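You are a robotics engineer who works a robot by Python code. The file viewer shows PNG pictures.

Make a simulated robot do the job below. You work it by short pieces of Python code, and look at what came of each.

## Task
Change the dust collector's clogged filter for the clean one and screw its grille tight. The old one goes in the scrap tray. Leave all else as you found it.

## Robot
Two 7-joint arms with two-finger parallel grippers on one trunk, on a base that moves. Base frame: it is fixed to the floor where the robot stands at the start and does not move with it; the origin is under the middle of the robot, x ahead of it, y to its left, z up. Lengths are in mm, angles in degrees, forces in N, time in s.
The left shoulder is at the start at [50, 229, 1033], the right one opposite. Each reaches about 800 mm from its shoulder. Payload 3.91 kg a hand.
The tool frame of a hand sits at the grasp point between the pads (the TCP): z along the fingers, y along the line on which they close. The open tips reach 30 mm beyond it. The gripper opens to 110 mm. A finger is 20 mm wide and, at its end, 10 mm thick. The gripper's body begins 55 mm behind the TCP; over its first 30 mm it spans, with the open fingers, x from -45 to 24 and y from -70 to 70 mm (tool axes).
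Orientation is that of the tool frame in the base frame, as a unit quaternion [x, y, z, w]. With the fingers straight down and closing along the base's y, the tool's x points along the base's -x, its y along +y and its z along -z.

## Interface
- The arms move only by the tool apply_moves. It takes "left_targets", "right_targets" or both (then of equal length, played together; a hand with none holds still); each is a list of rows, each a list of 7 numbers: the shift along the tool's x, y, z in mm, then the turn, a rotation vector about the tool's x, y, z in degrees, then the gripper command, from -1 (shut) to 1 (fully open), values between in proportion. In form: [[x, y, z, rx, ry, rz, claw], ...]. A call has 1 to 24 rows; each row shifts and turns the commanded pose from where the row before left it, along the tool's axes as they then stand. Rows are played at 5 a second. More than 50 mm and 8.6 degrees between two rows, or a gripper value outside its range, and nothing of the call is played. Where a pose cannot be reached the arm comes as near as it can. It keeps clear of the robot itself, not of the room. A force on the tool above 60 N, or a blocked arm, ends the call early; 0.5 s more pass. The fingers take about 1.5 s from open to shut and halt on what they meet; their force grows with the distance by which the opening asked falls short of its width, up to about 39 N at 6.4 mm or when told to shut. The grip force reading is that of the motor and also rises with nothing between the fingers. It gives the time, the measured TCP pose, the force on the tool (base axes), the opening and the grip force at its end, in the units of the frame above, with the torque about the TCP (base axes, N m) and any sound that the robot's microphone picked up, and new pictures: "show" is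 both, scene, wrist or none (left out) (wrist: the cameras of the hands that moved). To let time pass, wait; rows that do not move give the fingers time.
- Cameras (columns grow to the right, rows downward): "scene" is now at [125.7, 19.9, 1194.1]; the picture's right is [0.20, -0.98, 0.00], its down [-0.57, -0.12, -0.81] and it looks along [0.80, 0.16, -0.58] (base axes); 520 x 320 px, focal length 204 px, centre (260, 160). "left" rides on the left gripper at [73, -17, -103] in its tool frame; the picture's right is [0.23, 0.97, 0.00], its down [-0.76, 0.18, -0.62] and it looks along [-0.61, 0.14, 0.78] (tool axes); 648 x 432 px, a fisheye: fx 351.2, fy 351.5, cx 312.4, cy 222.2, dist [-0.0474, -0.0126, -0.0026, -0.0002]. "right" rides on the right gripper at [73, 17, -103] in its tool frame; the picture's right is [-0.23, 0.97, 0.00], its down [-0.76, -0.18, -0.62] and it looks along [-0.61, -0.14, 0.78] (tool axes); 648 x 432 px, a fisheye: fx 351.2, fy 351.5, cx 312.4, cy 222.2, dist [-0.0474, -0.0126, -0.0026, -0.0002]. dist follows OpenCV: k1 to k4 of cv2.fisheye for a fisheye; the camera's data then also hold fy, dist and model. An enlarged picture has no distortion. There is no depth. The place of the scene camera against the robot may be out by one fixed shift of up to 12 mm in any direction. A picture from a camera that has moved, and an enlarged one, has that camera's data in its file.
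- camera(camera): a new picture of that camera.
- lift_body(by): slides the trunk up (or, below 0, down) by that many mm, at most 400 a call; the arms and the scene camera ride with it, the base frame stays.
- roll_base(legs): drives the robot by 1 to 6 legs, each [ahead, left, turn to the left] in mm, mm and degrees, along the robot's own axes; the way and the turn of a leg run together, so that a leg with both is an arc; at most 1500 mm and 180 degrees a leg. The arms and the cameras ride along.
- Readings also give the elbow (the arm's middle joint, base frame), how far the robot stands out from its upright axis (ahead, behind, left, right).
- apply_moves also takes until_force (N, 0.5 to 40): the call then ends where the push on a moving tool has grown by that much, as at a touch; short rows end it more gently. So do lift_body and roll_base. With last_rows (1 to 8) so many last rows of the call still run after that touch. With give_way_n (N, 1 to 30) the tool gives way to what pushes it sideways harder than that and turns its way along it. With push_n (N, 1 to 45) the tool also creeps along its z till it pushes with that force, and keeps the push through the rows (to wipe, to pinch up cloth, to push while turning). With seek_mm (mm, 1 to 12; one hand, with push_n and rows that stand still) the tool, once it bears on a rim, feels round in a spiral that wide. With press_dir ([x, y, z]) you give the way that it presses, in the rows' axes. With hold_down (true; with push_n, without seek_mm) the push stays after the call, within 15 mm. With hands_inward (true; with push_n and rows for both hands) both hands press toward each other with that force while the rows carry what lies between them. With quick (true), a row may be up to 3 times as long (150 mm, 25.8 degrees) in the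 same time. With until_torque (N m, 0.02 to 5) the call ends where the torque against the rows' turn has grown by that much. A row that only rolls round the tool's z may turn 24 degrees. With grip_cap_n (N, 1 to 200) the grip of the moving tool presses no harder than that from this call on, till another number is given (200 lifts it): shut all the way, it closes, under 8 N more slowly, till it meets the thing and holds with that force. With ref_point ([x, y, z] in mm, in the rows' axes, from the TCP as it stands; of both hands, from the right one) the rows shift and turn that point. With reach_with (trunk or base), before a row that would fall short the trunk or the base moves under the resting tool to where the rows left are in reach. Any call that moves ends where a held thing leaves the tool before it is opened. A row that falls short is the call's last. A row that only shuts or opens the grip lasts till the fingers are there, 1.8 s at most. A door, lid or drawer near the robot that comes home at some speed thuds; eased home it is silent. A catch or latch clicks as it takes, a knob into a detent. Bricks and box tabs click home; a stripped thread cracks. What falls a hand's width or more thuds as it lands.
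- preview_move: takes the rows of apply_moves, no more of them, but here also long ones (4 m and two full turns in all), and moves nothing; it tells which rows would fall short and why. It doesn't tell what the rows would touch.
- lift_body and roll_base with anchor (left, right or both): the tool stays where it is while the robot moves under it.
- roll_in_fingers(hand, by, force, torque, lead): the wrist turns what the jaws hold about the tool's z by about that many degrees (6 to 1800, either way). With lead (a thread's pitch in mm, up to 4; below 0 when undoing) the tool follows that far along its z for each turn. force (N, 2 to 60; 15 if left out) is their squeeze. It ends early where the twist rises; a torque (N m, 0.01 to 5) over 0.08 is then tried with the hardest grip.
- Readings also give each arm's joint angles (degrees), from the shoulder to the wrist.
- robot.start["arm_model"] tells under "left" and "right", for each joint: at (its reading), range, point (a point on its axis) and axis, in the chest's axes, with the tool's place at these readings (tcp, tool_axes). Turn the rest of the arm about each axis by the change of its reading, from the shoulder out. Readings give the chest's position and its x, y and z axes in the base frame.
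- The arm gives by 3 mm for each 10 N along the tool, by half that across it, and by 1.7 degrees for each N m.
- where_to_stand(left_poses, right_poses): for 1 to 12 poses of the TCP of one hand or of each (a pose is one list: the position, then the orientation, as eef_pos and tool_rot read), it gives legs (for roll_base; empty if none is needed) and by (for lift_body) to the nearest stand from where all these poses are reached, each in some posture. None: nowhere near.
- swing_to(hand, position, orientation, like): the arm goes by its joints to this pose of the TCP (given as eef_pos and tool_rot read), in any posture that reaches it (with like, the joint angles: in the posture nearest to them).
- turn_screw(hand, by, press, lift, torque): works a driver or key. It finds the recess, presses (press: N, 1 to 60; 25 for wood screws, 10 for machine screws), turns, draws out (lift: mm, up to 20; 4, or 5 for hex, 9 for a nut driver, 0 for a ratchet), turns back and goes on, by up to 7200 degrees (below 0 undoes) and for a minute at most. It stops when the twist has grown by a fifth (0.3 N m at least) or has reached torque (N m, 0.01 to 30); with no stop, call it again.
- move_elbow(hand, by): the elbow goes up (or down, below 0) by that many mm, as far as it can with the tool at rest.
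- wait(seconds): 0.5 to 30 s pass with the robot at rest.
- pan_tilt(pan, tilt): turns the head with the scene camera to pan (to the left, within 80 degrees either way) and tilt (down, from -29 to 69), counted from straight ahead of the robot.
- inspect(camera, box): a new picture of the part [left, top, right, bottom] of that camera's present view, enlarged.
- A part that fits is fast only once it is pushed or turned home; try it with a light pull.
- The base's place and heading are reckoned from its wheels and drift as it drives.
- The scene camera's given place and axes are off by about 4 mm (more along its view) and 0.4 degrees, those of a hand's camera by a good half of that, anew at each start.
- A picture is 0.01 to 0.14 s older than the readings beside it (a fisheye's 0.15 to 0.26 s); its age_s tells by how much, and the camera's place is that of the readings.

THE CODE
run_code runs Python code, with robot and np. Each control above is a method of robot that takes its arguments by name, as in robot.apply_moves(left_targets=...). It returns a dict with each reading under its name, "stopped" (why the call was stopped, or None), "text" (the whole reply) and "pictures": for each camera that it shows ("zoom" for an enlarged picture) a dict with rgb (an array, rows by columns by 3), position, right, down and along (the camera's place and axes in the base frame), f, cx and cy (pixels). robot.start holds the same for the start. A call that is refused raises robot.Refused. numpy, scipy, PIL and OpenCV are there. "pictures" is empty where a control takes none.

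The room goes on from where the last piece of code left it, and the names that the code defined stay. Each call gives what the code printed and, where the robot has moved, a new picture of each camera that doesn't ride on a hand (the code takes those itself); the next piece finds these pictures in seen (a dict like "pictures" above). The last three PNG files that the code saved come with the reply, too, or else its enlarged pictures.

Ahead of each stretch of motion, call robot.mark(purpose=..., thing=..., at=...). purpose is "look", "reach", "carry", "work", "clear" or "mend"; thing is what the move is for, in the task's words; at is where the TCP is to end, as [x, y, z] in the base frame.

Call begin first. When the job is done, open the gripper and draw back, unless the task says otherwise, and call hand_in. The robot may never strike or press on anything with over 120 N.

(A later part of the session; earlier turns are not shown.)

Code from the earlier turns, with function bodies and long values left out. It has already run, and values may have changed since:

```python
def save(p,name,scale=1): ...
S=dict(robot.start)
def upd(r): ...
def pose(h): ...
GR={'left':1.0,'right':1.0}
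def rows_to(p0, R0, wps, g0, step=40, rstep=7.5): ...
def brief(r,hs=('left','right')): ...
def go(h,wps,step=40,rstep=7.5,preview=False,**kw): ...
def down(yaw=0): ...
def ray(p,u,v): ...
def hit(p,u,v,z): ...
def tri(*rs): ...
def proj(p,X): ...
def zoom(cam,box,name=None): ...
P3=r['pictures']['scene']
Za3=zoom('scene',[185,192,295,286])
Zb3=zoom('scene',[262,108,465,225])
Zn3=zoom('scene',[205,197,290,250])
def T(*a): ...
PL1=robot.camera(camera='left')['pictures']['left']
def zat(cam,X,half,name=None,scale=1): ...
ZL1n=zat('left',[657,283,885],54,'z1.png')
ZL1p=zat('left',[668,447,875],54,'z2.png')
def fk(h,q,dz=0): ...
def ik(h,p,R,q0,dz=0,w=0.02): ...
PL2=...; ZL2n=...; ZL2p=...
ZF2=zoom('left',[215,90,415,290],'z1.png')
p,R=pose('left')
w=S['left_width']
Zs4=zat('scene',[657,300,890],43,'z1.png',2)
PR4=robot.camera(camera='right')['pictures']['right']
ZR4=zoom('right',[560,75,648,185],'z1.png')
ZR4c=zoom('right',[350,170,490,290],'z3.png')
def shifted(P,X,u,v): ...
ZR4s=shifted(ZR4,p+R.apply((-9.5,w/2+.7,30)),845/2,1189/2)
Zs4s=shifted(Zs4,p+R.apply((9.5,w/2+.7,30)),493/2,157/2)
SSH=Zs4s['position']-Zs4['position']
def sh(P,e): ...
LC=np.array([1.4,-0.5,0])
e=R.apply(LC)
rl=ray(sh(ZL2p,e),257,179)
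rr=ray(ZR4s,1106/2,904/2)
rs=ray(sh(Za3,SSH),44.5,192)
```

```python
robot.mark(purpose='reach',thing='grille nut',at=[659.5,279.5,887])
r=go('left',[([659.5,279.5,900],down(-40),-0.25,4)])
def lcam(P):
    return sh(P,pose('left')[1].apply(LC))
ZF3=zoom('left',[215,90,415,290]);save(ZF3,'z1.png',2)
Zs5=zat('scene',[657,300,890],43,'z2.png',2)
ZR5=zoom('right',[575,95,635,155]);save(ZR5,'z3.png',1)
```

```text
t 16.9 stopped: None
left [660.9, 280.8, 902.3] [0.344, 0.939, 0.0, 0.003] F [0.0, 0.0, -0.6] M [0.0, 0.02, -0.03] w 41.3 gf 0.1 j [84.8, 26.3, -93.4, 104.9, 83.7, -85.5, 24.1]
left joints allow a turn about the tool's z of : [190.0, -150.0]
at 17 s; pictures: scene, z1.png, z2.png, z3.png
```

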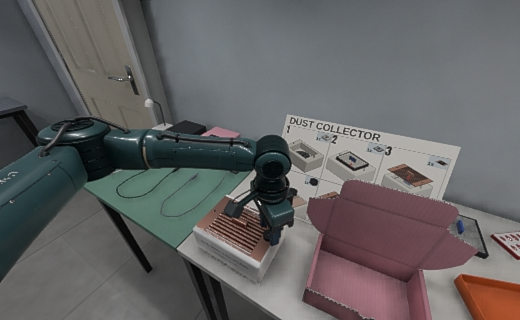

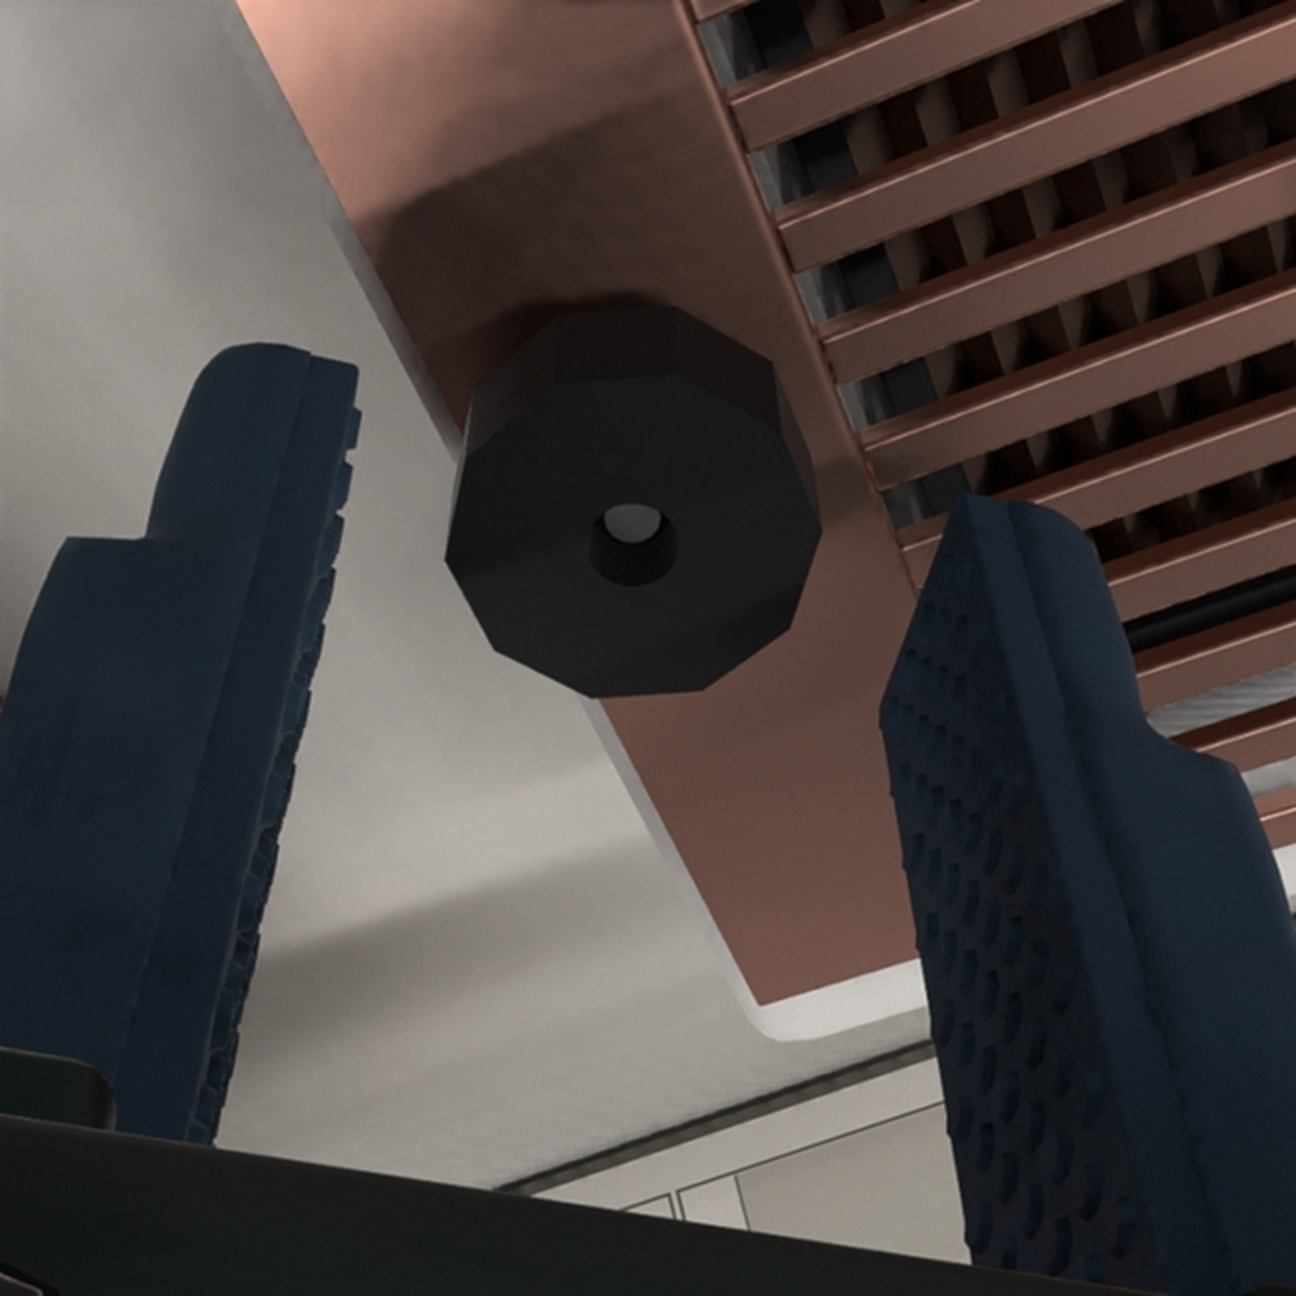

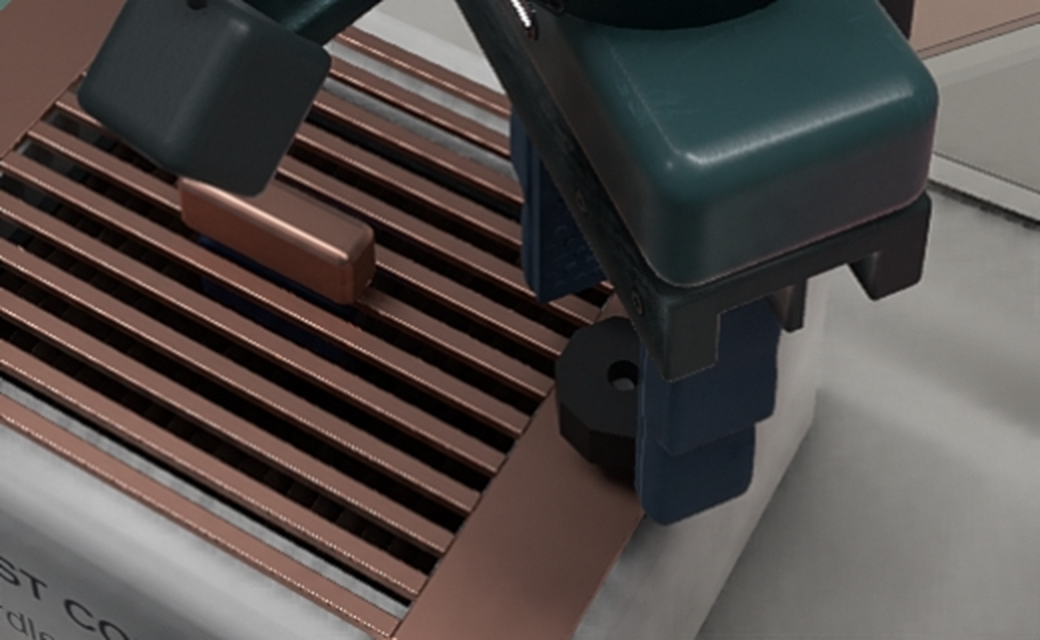

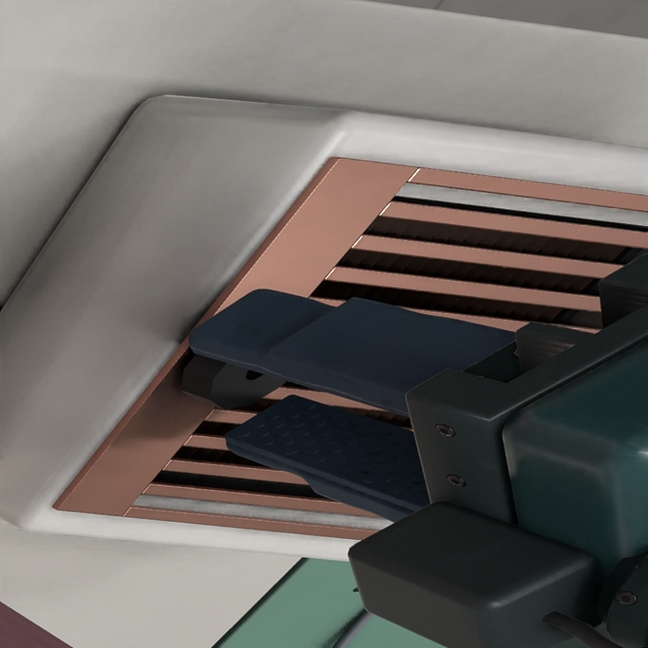

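```python
p,R=pose('left');w=S['left_width']
print(R.inv().apply(ZF3['position']-p))
ZR5s=shifted(ZR5,p+R.apply((-9.5,w/2+.7,30)),225,436);Zs5s=shifted(Zs5,p+R.apply((9.5,w/2+.7,30)),541/2,303/2)
print(proj(ZR5s,p+R.apply((9.5,w/2+.7,30))))
rl=ray(lcam(ZF3),633/2,544/2);rr=ray(ZR5s,255,371);rs=ray(Zs5s,624/2,376/2)
for c in[(rl,rr),(rl,rs),(rr,rs),(rl,rr,rs),(rl,ray(lcam(ZF2),581/2,387/2))]:
    X,e=tri(*c);print(X,R.inv().apply(X-p),e)
print('BR',tri(ray(lcam(ZF3),760/2,1006/2),ray(lcam(ZF2),702/2,813/2)),tri(ray(lcam(ZF3),760/2,1006/2),ray(ZR5s,55,510)))
A=hit(lcam(ZF3),680/2,374/2,868);o,d=ray(lcam(ZF3),674/2,306/2);print(A,o+d*np.linalg.norm((A-o)[:2])/np.linalg.norm(d[:2]),hit(lcam(ZF3),633/2,544/2,868))
```

```text
[  73.2  -16.5 -104.9]
shift [-2.8 -0.6 -1.6]
shift [-5.  -1.1 -3.6]
[291.8 396. ]
[660.  281.5 874.2] [ 1.3 -0.1 28.1] [0.7, 0.7]
[661.1 281.1 871.6] [ 0.2  0.3 30.7] [0.9, 0.9]
[658.9 280.7 874.1] [ 1.6 -1.4 28.2] [0.4, 0.4]
[659.7 281.2 873.8] [ 1.3 -0.5 28.5] [1.2, 0.4, 1.0]
[646.8 287.5 900.7] [15.  -4.   1.5] [1.0, 1.0]
BR (array([703. , 271.2, 878.1]), [0.6, 0.6]) (array([718.2, 265.2, 859. ]), [1.1, 1.1])
[653.  289.3 868. ] [652.9 289.1 856.2] [663.9 279.9 868. ]
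at 17 s; pictures: none, as the robot has not moved
```

```python
def mv(h,rows,**kw):
    r=upd(robot.apply_moves(**{h+'_targets':[[float(x) for x in row] for row in rows]},**kw));GR[h]=rows[-1][6];brief(r,(h,));return r
mv('left',[[0.4,-0.1,5,0,0,0,-0.25]]*2)
ZF4=zoom('left',[215,90,415,290]);save(ZF4,'z1.png',1)
robot.mark(purpose='work',thing='grille nut',at=[659.5,280,893])
r=upd(robot.roll_in_fingers(hand='left',by=-360,force=20,torque=0.5,lead=-1.0));print(r['text'])
ZF5=zoom('left',[215,90,415,290]);save(ZF5,'z2.png',1)
Zs6=zat('scene',[657,300,890],43,'z3.png',2)
```

```text
t 17.7 stopped: None
left [659.3, 279.4, 890.6] [0.345, 0.939, 0.001, 0.002] F [-0.8, 0.6, 0.0] M [-0.01, -0.01, 0.01] w 41.3 gf 0.0 j [83.7, 26.2, -94.1, 104.7, 82.5, -84.6, 24.1]
left joints allow a turn about the tool's z of : [190.0, -150.0]
time_s: 36.9
left_eef_pos: [658.3, 281.3, 894.4]
left_tool_rot: [0.345, 0.938, 0.001, 0.003]
left_ft_force: [-0.2, 0.3, 0.2]
left_mean force: [0.14, -0.49, -2.12]
left_moment: [-0.02, 0.02, -0.01]
left_width: 41.3
left_gripper_force: 0.1
left_joint angles: [72.5, 26.0, -80.6, 105.2, 75.0, -95.3, 22.1]
left_elbow: [501.5, 537.4, 1059.6]
right_eef_pos: [650.4, -133.6, 1109.6]
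right_tool_rot: [-0.127, 0.992, 0.0, 0.0]
right_ft_force: [0.4, -1.1, -0.5]
right_mean force: [0.04, -0.09, 0.03]
right_moment: [0.02, -0.01, 0.0]
right_width: 110.2
right_gripper_force: 0.0
right_joint angles: [106.5, 81.6, -73.5, 125.9, -67.3, 114.5, -130.3]
right_elbow: [518.2, -367.7, 1170.1]
trunk travel left (down, up): [-364.0, 139.0]
robot x, y, heading: [274.1, 119.9, 14.7]
stands out: [471.0, 295.0, 406.0, 597.0]
chest position: [276.3, 119.0, 1143.6]
chest axes: [[0.9673, 0.2535, -0.0001], [-0.2535, 0.9673, 0.0], [0.0001, 0.0, 1.0]]
head pan, tilt: [11.7, 35.7]
fingers rolled: -360.0
strokes: 4
at 37 s; pictures: scene, z1.png, z2.png, z3.png
```

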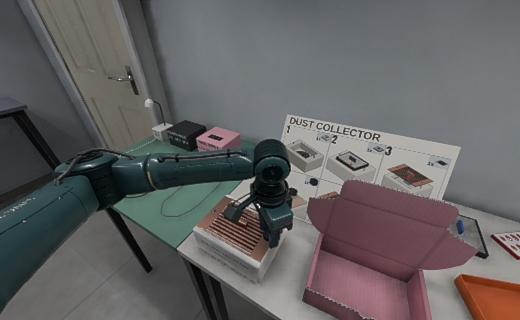

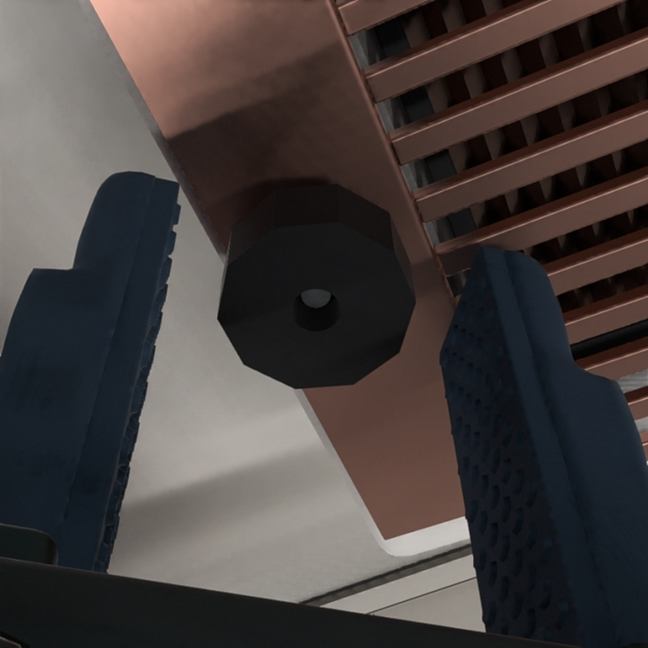

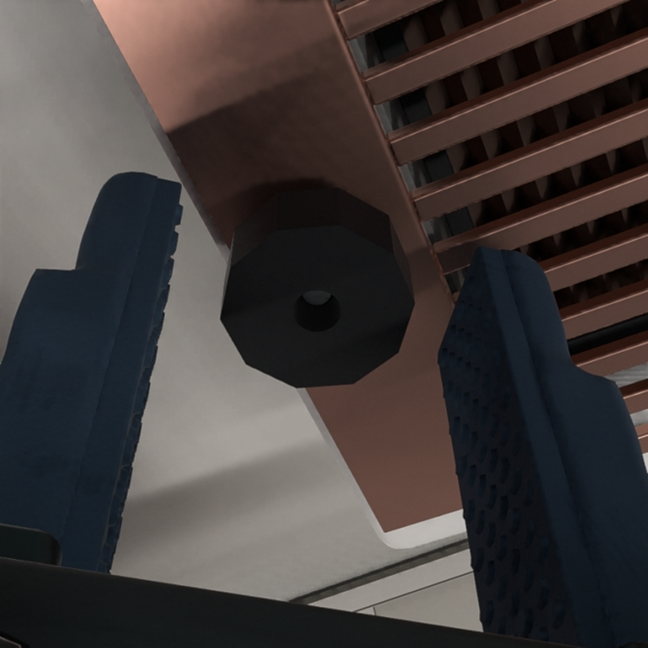

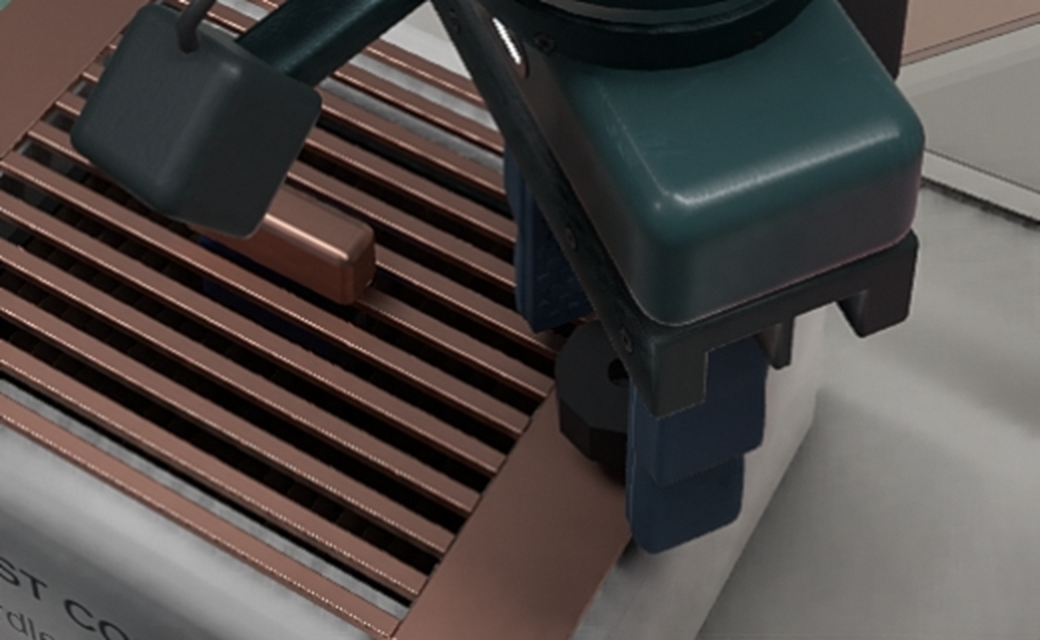

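```python
robot.mark(purpose='work',thing='grille nut',at=[659.5,280,899])
r=upd(robot.roll_in_fingers(hand='left',by=-1800,force=15,lead=-1.0));brief(r,('left',))
ZF6=zoom('left',[215,90,415,290]);save(ZF6,'z2.png',1)
Zs7=zat('scene',[657,300,890],43,'z3.png',2)
```

```text
t 84.9 stopped: it has come off its thread and is still held
left [659.4, 281.4, 903.0] [0.771, -0.637, -0.005, -0.005] F [-0.3, -0.1, 0.5] M [0.0, -0.03, 0.0] w 26.4 gf 13.2 j [56.5, 19.9, -60.6, 104.8, 61.5, -112.6, 157.2]
fingers rolled : -1220.0
strokes : 8
at 85 s; pictures: scene, z2.png, z3.png
```

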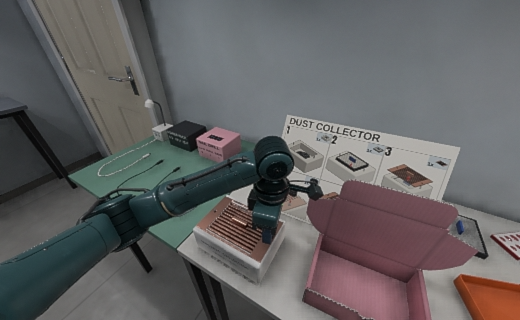

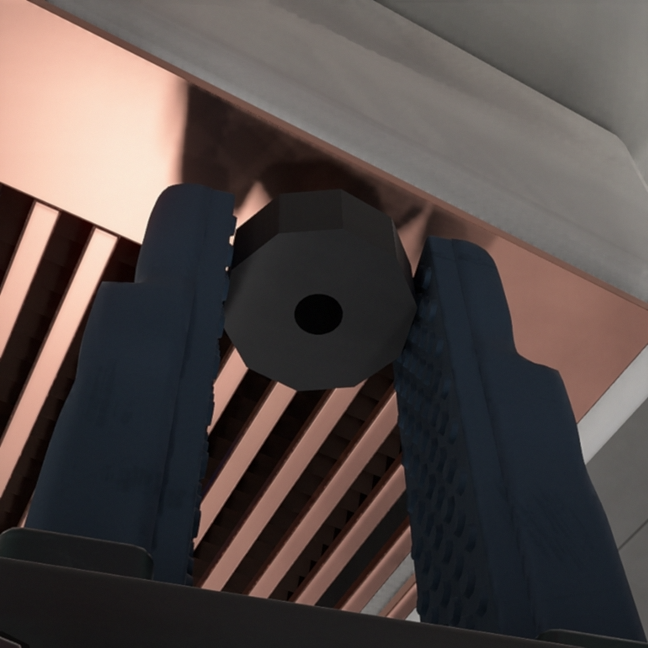

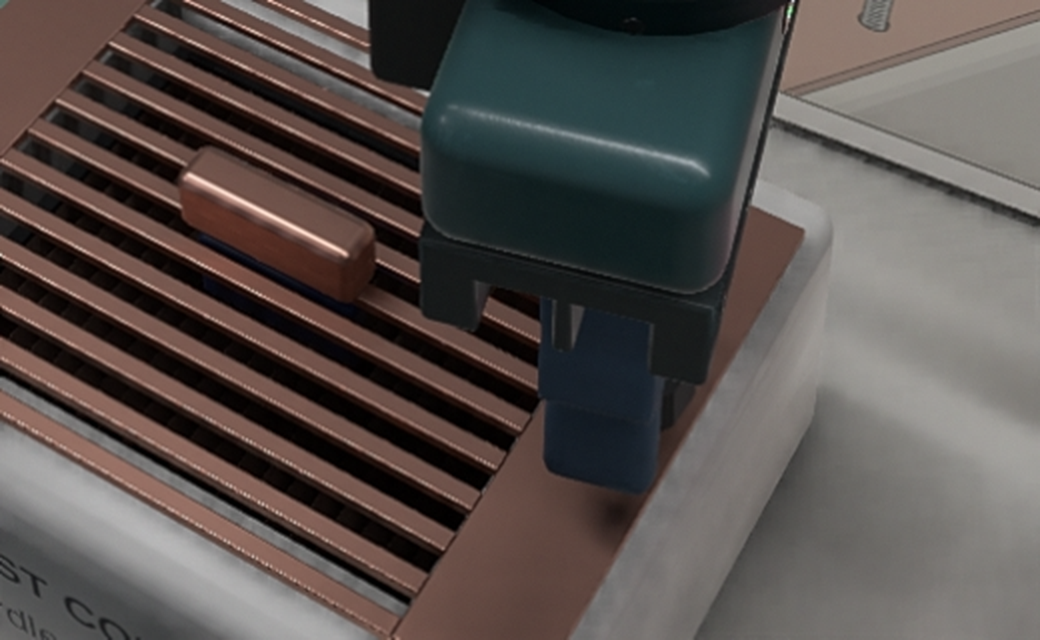

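```python
robot.mark(purpose='carry',thing='grille nut',at=[615,552,803])
wps=[([659.4,281.4,925],None,-1,2),([645,370,950],down(40),-1),([620,535,925],down(-40),-1),([615,552,835],down(-60),-1)]
pr=go('left',wps,preview=True,rstep=8.3)
if 'every row' in pr['text']:
    r=go('left',wps,rstep=8.3)
    PL7=robot.camera(camera='left')['pictures']['left'];save(PL7,'left.png',2)
    Zs8=zat('scene',[663,360,860],50,'z3.png',2)
```

```text
23 every row is in reach
t 89.9 stopped: None
left [614.9, 550.8, 833.4] [0.501, 0.866, -0.002, -0.002] F [0.2, -0.6, -0.3] M [0.02, -0.03, -0.03] w 25.7 gf 37.5 j [62.0, 63.1, -76.6, 100.9, 75.7, -81.0, -37.4]
left joints allow a turn about the tool's z of : [130.0, -210.0]
at 90 s; pictures: scene, left.png, z3.png
```

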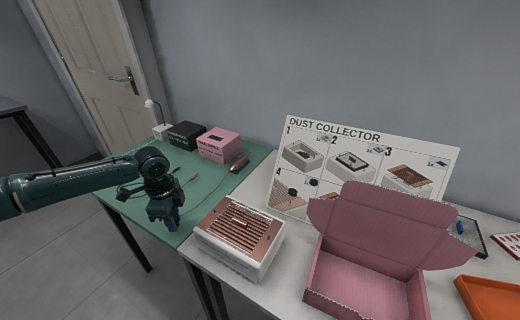

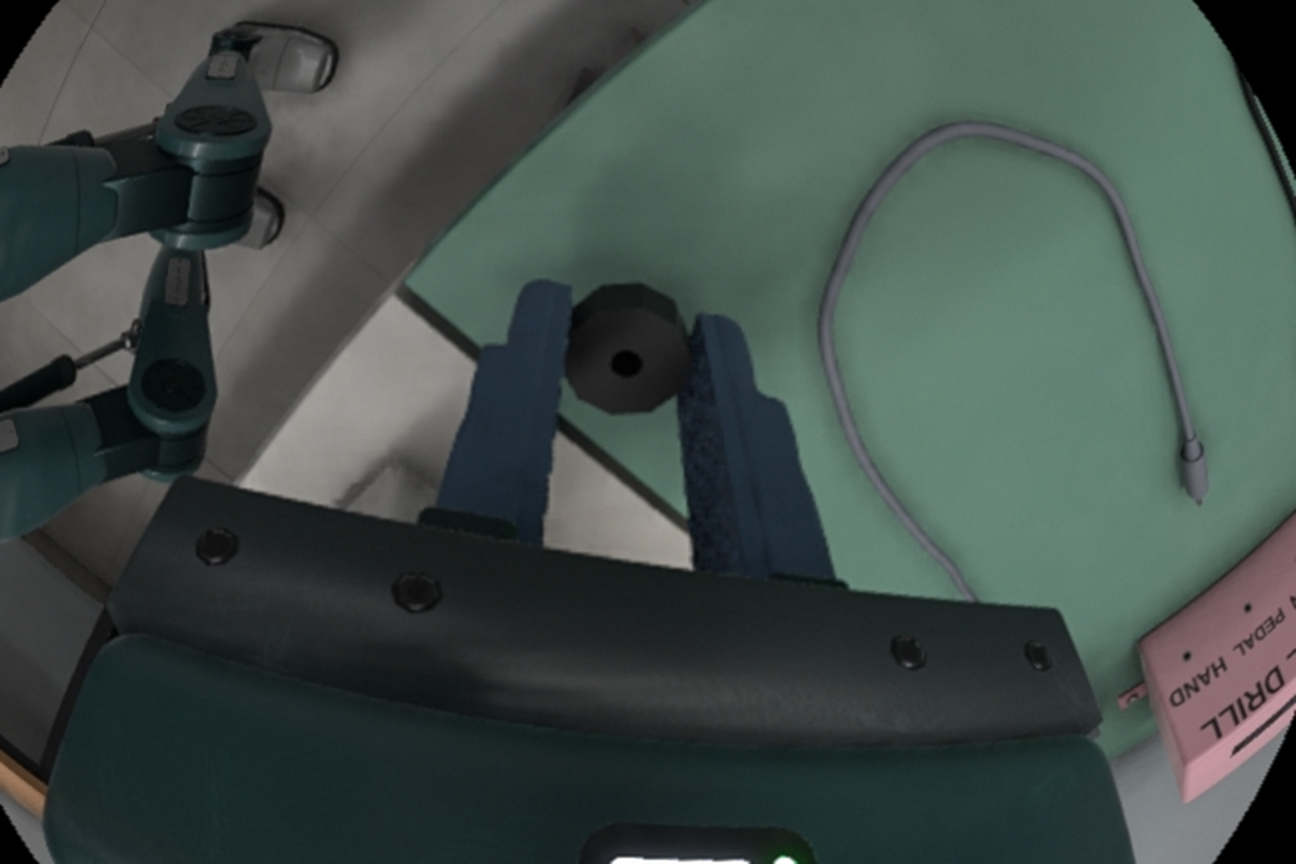

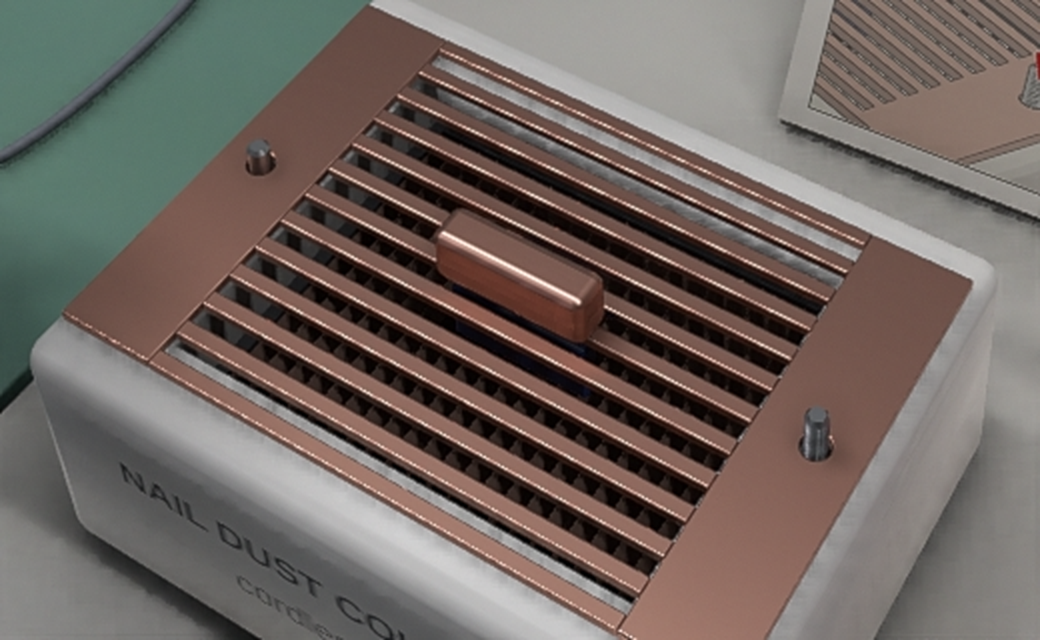

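```python
r=mv('left',[[0,0,5,0,0,0,-1]]*4+[[0,0,1.5,0,0,0,-1]]*16,until_force=3)
ZF8=zoom('left',[215,90,415,290]);save(ZF8,'z2.png',1);print(ZF8['position'])
Zs9=zat('scene',[615,552,790],43,'z3.png',2)
S8=sh(Zs8,np.array([-5.5,-1.1,-4.3]))
C=[hit(S8,u/2,v/2,857) for u,v in[(261,165),(815,448),(63,315),(973,283),(369,5)]];print(C,(C[0]+C[1])/2,np.degrees(np.arctan2(*(C[0]-C[1])[[1,0]])))
```

```text
t 91.7 stopped: stopped in row 7 (left hand): the force on the tool changed by as much as was asked; the commanded pose now lies on the row's line, as far along as the tool got
left [615.5, 551.9, 814.1] [0.5, 0.866, -0.002, -0.001] F [-0.1, 0.7, 0.0] M [-0.01, 0.0, 0.0] w 25.7 gf 37.0 j [60.0, 62.2, -77.2, 99.3, 74.3, -78.7, -37.6]
left joints allow a turn about the tool's z of : [130.0, -210.0]
stopped in row 7 (left hand) : the force on the tool changed by as much as was asked; the commanded pose now lies on the row's line, as far along as the tool got
[564.  606.6 918.2]
[array([668.5, 447.7, 857. ]), array([657.5, 280.5, 857. ]), array([608.1, 463.2, 857. ]), array([717.4, 264.1, 857. ]), array([730.2, 455.1, 857. ])] [663.  364.1 857. ] 86.23000019000322
at 92 s; pictures: scene, z2.png, z3.png
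```

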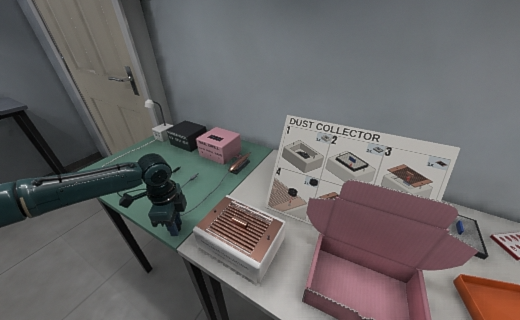

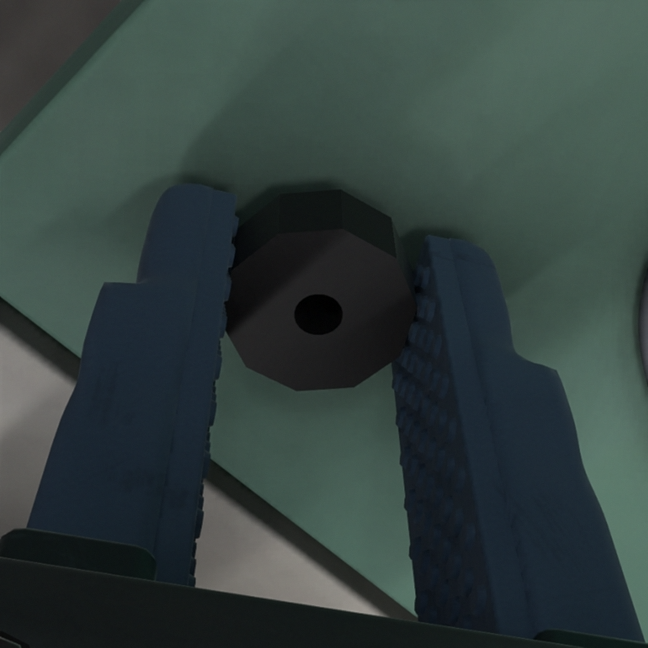

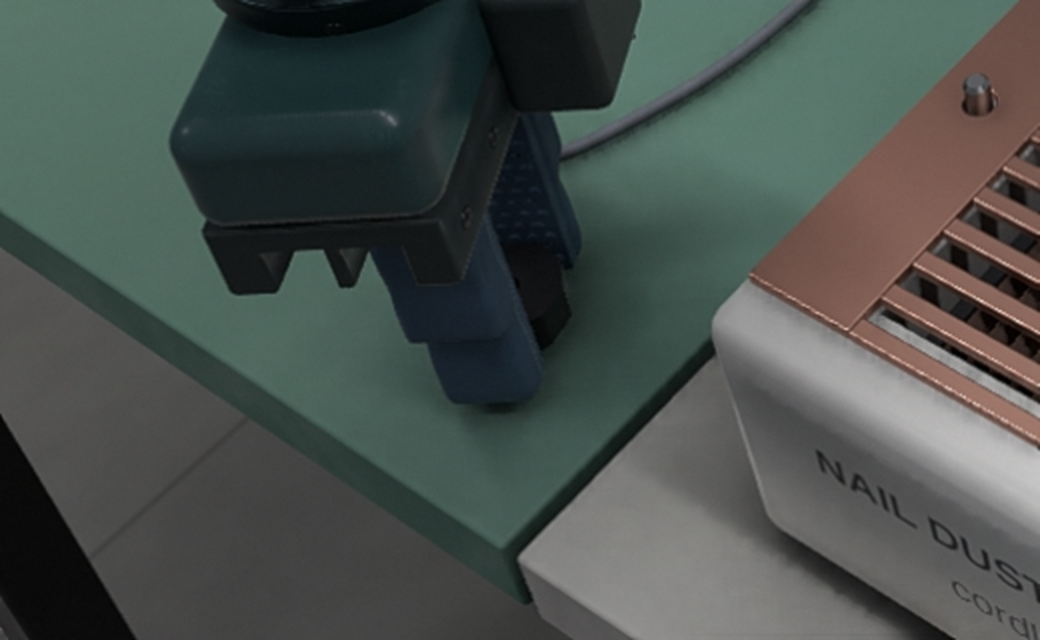

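```python
NUTP=pose('left')
robot.mark(purpose='clear',thing='grille nut',at=[615,552,880])
mv('left',[[0,0,0,0,0,0,-0.25]])
ZF9=zoom('left',[215,90,415,290]);save(ZF9,'z1.png',1)
robot.mark(purpose='reach',thing='grille',at=[664,364,893])
YG=-93.8
r=go('left',[([615.5,552,850],None,-0.25,2),([622,530,915],down(-68),-0.3),([660,385,935],down(-90),-0.3),([664,364,912],down(YG),-0.3,3)])
ZF10=zoom('left',[215,90,415,290]);save(ZF10,'z2.png',2)
Zs10=zat('scene',[663,360,860],50,'z3.png',2)
```

```text
t 92.2 stopped: None
left [615.5, 551.9, 814.1] [0.5, 0.866, -0.002, -0.001] F [-0.5, -0.5, 0.3] M [-0.02, -0.02, 0.02] w 40.9 gf 0.0 j [60.0, 62.2, -77.2, 99.3, 74.3, -78.7, -37.6]
left_mean force : [-0.01, -0.01, -0.15]
right_mean force : [0.01, -0.09, -0.14]
left joints allow a turn about the tool's z of : [130.0, -210.0]
t 94.8 stopped: None
left [663.9, 363.9, 912.1] [0.731, 0.682, 0.002, 0.0] F [0.1, 0.6, -0.1] M [0.0, 0.02, 0.02] w 37.7 gf 0.0 j [72.6, 37.8, -76.7, 105.9, 77.3, -96.0, -42.7]
left joints allow a turn about the tool's z of : [130.0, -220.0]
at 95 s; pictures: scene, z1.png, z2.png, z3.png
```

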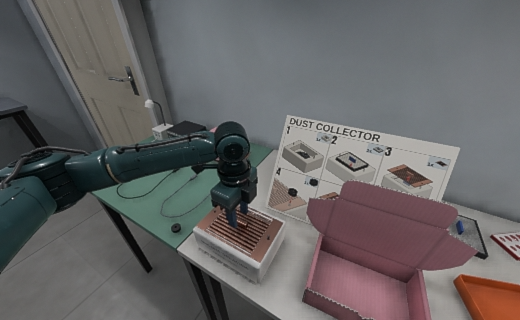

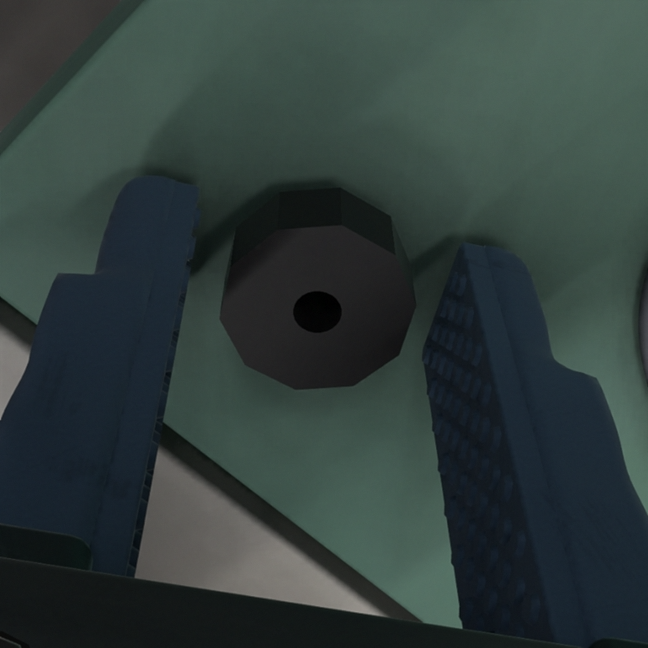

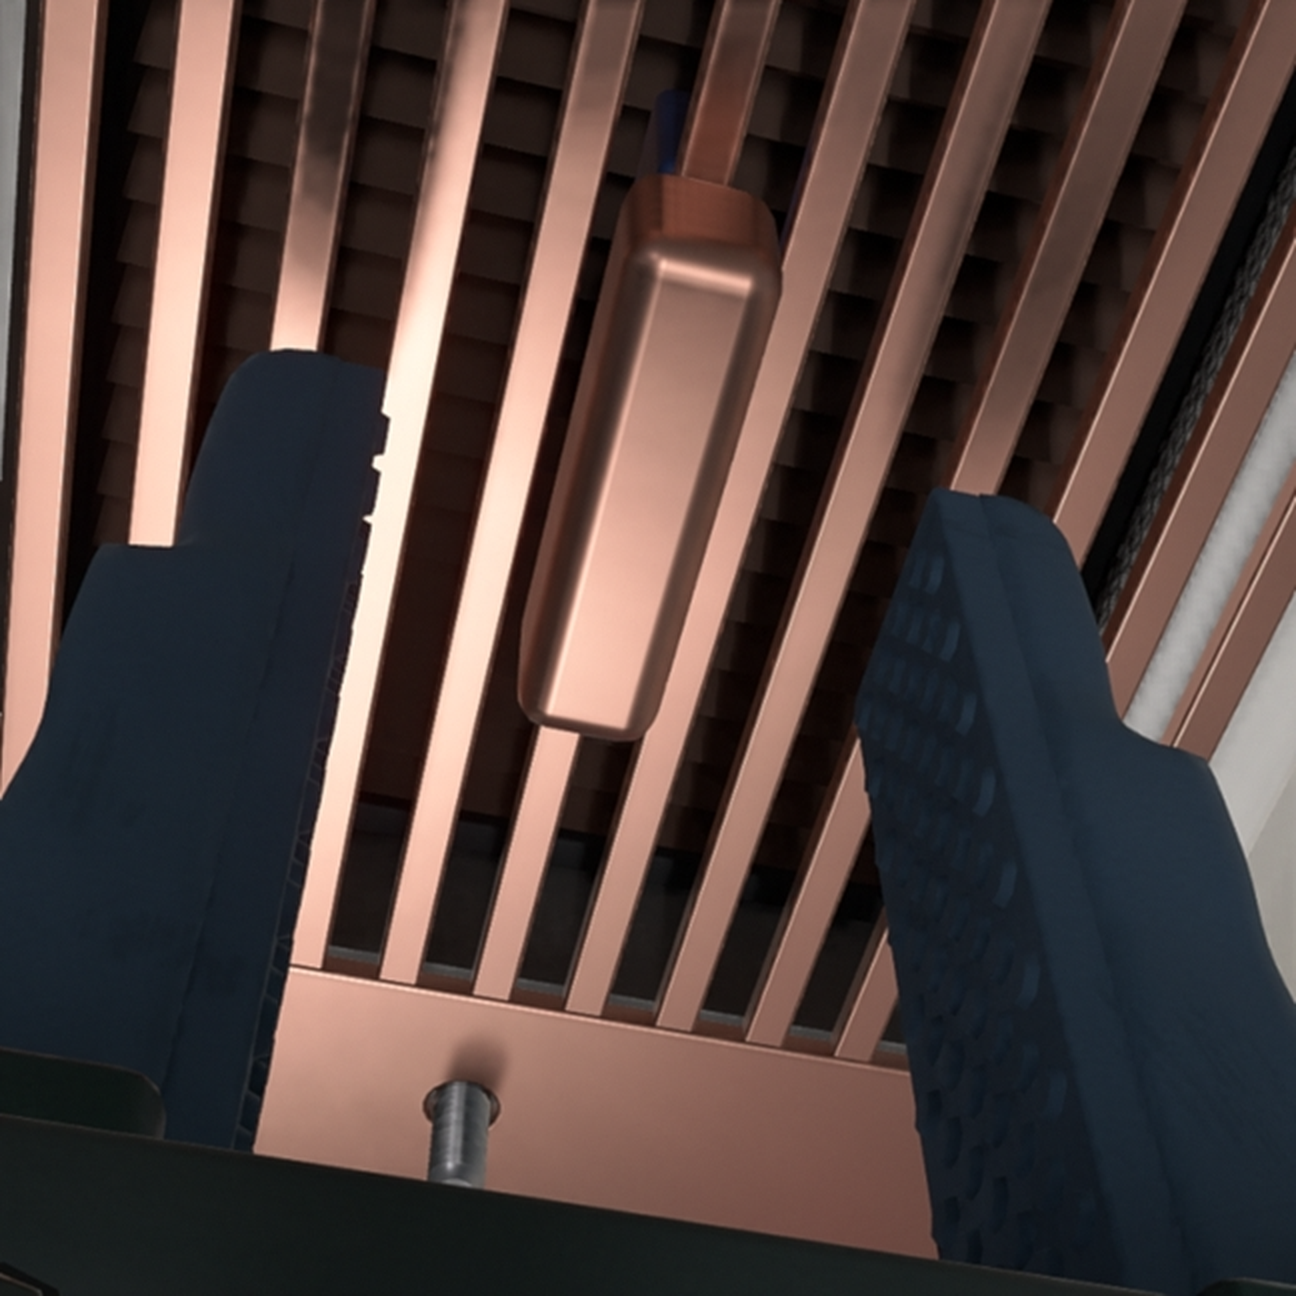

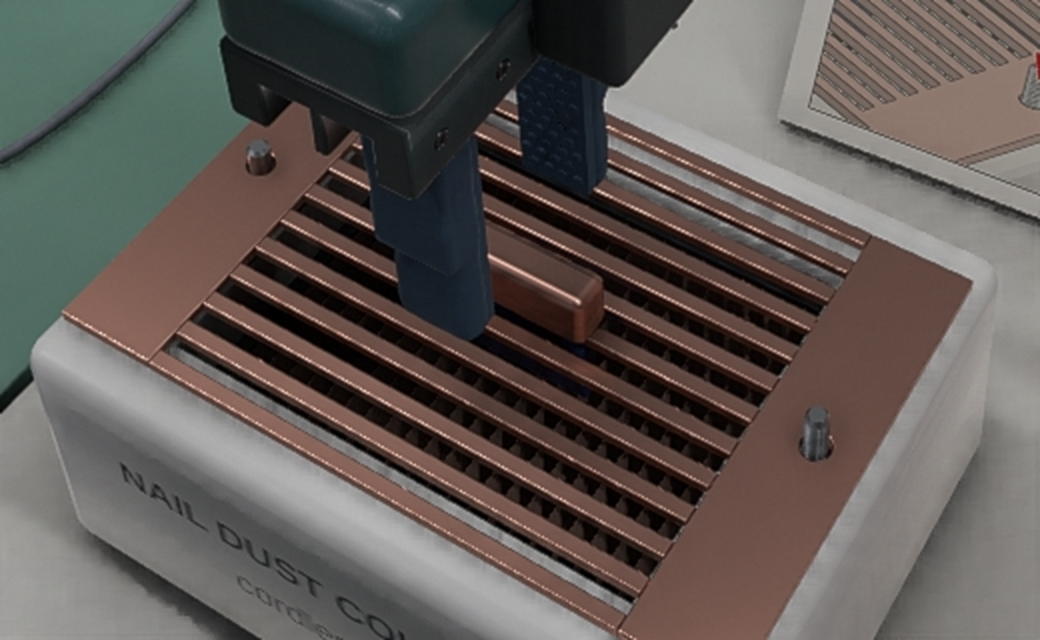

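```python
# camera pose in tool frame (nominal direction data from mean of readings)
def toolcam(Z,h,corr):
    full=robot.camera(camera=h)['pictures'][h]
    s=1 if h=='left' else -1
    Bt=np.array([[0.227*s,0.9739,0],[-0.761,0.1774*s,-0.624],[-0.6077,0.1416*s,0.7814]]).T
    Bw=np.array([full['right'],full['down'],full['along']]).T
    M=Bt@np.linalg.inv(Bw);Q=dict(Z)
    for k in('right','down','along'):Q[k]=M@Z[k]
    Q['position']=np.array([73,-17*s,-103.])+corr;return Q
TL=toolcam(ZF10,'left',LC)
p,R=pose('left');w=S['left_width']
print('tips',[hit(TL,u/2,v/2,30) for u,v in[(385,372),(937,489),(857,705)]])
Zs10s=shifted(Zs10,p+R.apply((-9.5,w/2+.7,30)),587/2,196/2)
def toT(r_,p,R): return R.inv().apply(r_[0]-p),R.inv().apply(r_[1])
print('hole',tri(ray(TL,461/2,1105/2),toT(ray(Zs10s,815/2,447/2),p,R)))
print('handle end',tri(ray(TL,586/2,724/2),toT(ray(Zs10s,590/2,286/2),p,R)))
for z in(34,36,38):print([hit(TL,u/2,v/2,z) for u,v in[(702,272),(586,724)]])
for z in(50,52,54):print([hit(TL,u/2,v/2,z) for u,v in[(745,5),(492,995),(461,1105)]])
```

```text
tips [array([  9.6, -19.7,  30. ]), array([ 9.6, 20.2, 30. ]), array([-9.5, 20.1, 30. ])]
shift [-3.8 -2.1 -3.6]
hole (array([-84.2,   1.2,  54.5]), [0.3, 0.3])
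handle end (array([-21.4,   1.6,  37.4]), [0.5, 0.5])
[array([19.9,  0.3, 34. ]), array([-18.7,   0.6,  34. ])]
[array([19.1,  0.6, 36. ]), array([-20.1,   0.9,  36. ])]
[array([18.3,  0.8, 38. ]), array([-21.5,   1.1,  38. ])]
[array([33.3,  0.5, 50. ]), array([-63.6,   0.6,  50. ]), array([-79.5,   0.4,  50. ])]
[array([32.8,  0.7, 52. ]), array([-65.4,   0.9,  52. ]), array([-81.5,   0.6,  52. ])]
[array([32.2,  0.9, 54. ]), array([-67.2,   1.1,  54. ]), array([-83.5,   0.8,  54. ])]
at 95 s; pictures: none, as the robot has not moved
```

```python
mv('left',[[-0.4,0.27,7,0,0,0,-0.45]]*3+[[0,0,0,0,0,0,-1]])
GRP=pose('left');GRJ=list(S['left_joint angles'])
ZG0=zoom('left',[215,90,415,290]);save(ZG0,'z1.png',1)
PG0=robot.camera(camera='left')['pictures']['left'];save(PG0,'left.png',2)
print(PG0['position'])
u,v=proj(robot.camera(camera='scene')['pictures']['scene'],[663,360,860]);SB=[int(u-50),int(v-31),int(u+50),int(v+31)]
ZsG0=zoom('scene',SB);save(ZsG0,'z3.png',2)
```

```text
t 96.5 stopped: None
left [663.4, 363.1, 890.3] [0.731, 0.682, 0.001, 0.001] F [0.0, 0.1, -0.2] M [-0.02, -0.03, -0.04] w 11.1 gf 39.5 j [70.5, 37.5, -77.9, 105.1, 75.0, -93.9, -43.0]
left joints allow a turn about the tool's z of : [130.0, -220.0]
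[651.2 437.7 992.8]
at 97 s; pictures: scene, z1.png, left.png, z3.png
```

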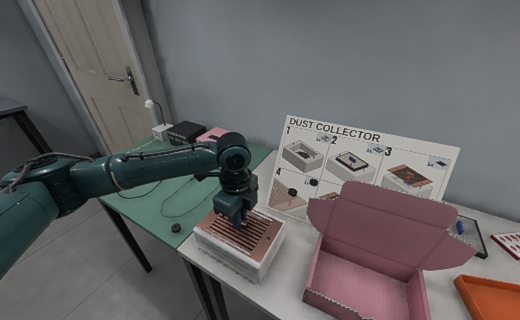

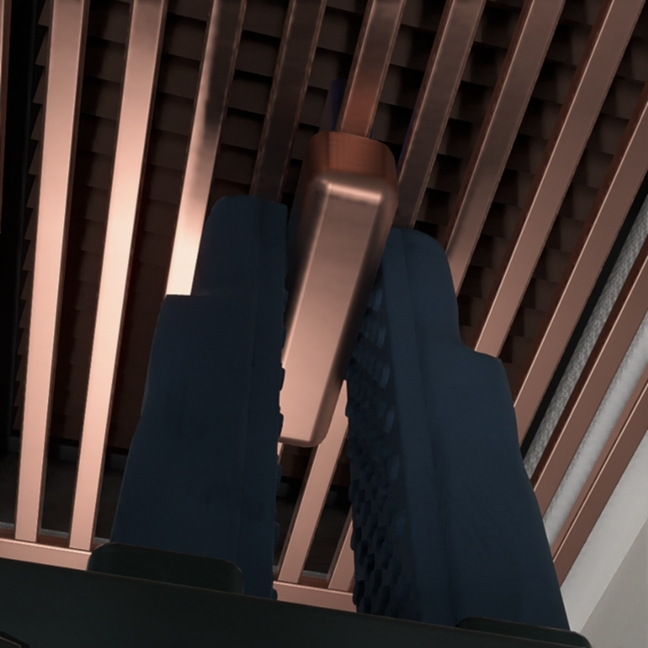

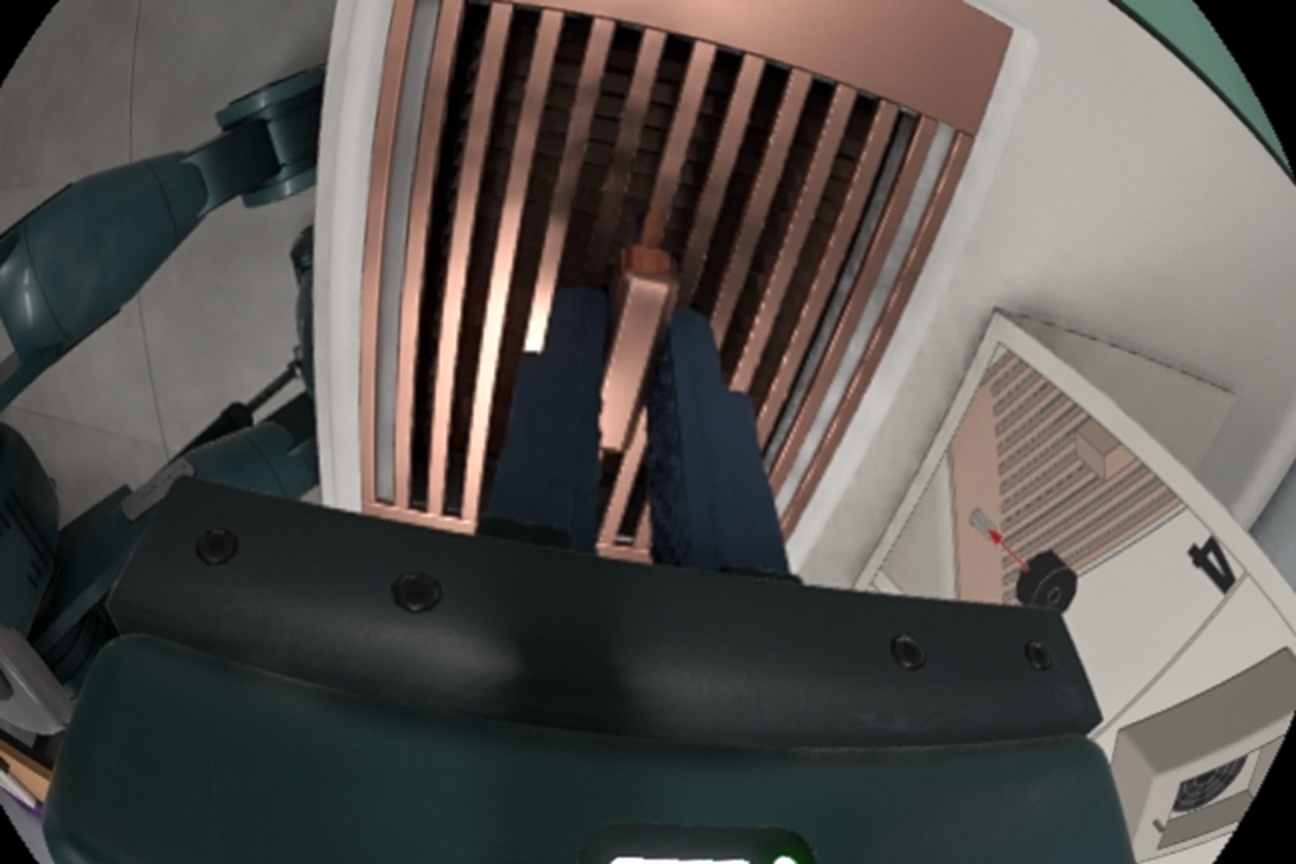

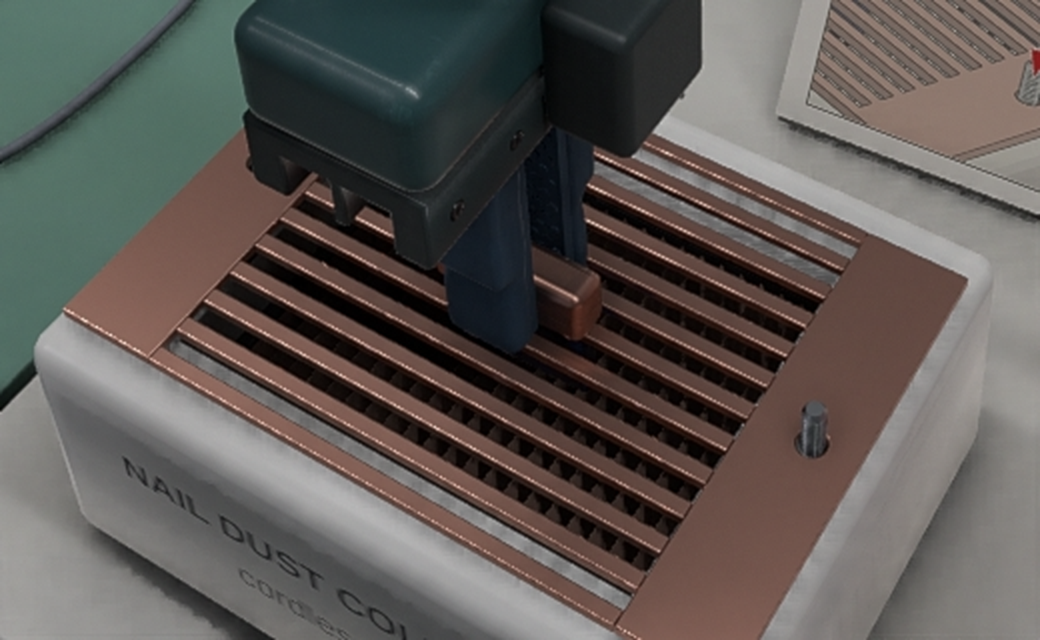

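```python
robot.mark(purpose='carry',thing='grille',at=[650,640,960])
r=mv('left',[[0,0,-4,0,0,0,-1]]*4+[[0,0,-7,0,0,0,-1]]*2,until_force=6)
ZG1=zoom('left',[215,90,415,290]);save(ZG1,'z1.png',1)
ZsG1=zoom('scene',SB);save(ZsG1,'z3.png',2)
SC=np.array([-4.5,-1.5,-4.])
print('wingR',tri(ray(ZR4c,58,160),ray(sh(P3,SC),478,250)),'wingL',tri(ray(PR4,595,199),ray(sh(Zb3,SC),121.5,238)))
print('lid top',hit(ZR4c,560,420,1040),hit(sh(Zb3,SC),450,246,1040),hit(ZR4c,560,420,1030),hit(sh(Zb3,SC),450,246,1030))
qq=np.array(S['right_joint angles'])
for tp,y in[([590,50,1070],-30),([590,250,1010],-75),([664,364,930],YG),([664,364,865],YG)]:
    qq,e=ik('right',np.array(tp),down(y),qq);print(qq,e,fk('right',qq)[2][3])
WR=[([590,50,1070],down(-30),-0.3),([595,250,1010],down(-75),-0.3),([664,364,950],down(YG),-0.3)]
go('right',WR,preview=True)
```

```text
t 98.2 stopped: None
left [662.9, 361.2, 920.7] [0.731, 0.682, 0.001, 0.001] F [0.1, -0.4, -1.1] M [0.0, -0.01, 0.01] w 11.1 gf 39.1 j [73.2, 37.5, -75.7, 106.3, 78.2, -97.3, -42.2]
left joints allow a turn about the tool's z of : [130.0, -220.0]
wingR (array([734.6, -84.8, 966. ]), [1.5, 1.5]) wingL (array([735. , 213.3, 956.3]), [1.1, 1.1])
lid top [ 738.2   -6.6 1040. ] [ 742.3    2.9 1040. ] [ 747.6    0.7 1030. ] [ 755.9   -3.4 1030. ]
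[110.3  47.5 -84.  134.  -65.5  95.2 -46.9] 0.0 [ 639.7 -244.5 1224.7]
[106.2   8.  -95.  105.4 -75.1  83.3   5.5] 0.0 [ 676.6  -36.4 1230.1]
[  95.4  -12.1 -102.4   65.7  -79.5   80.     4.8] 0.0 [ 649.5   67.6 1168.8]
[  88.8  -13.6 -107.1   62.9  -83.3   74.5    4.2] 0.0 [ 646.4   74.1 1132.8]
17 right hand would fall short: row 14, 15, 16, 17 (row 14: the arm would meet the other arm; short by 20.0 mm and 3.0 degrees; the last pose is in reach with the trunk moved by -250.0 mm; with reach_with the robot looks for a place from which the rows are in reach)
at 98 s; pictures: scene, z1.png, z3.png
```

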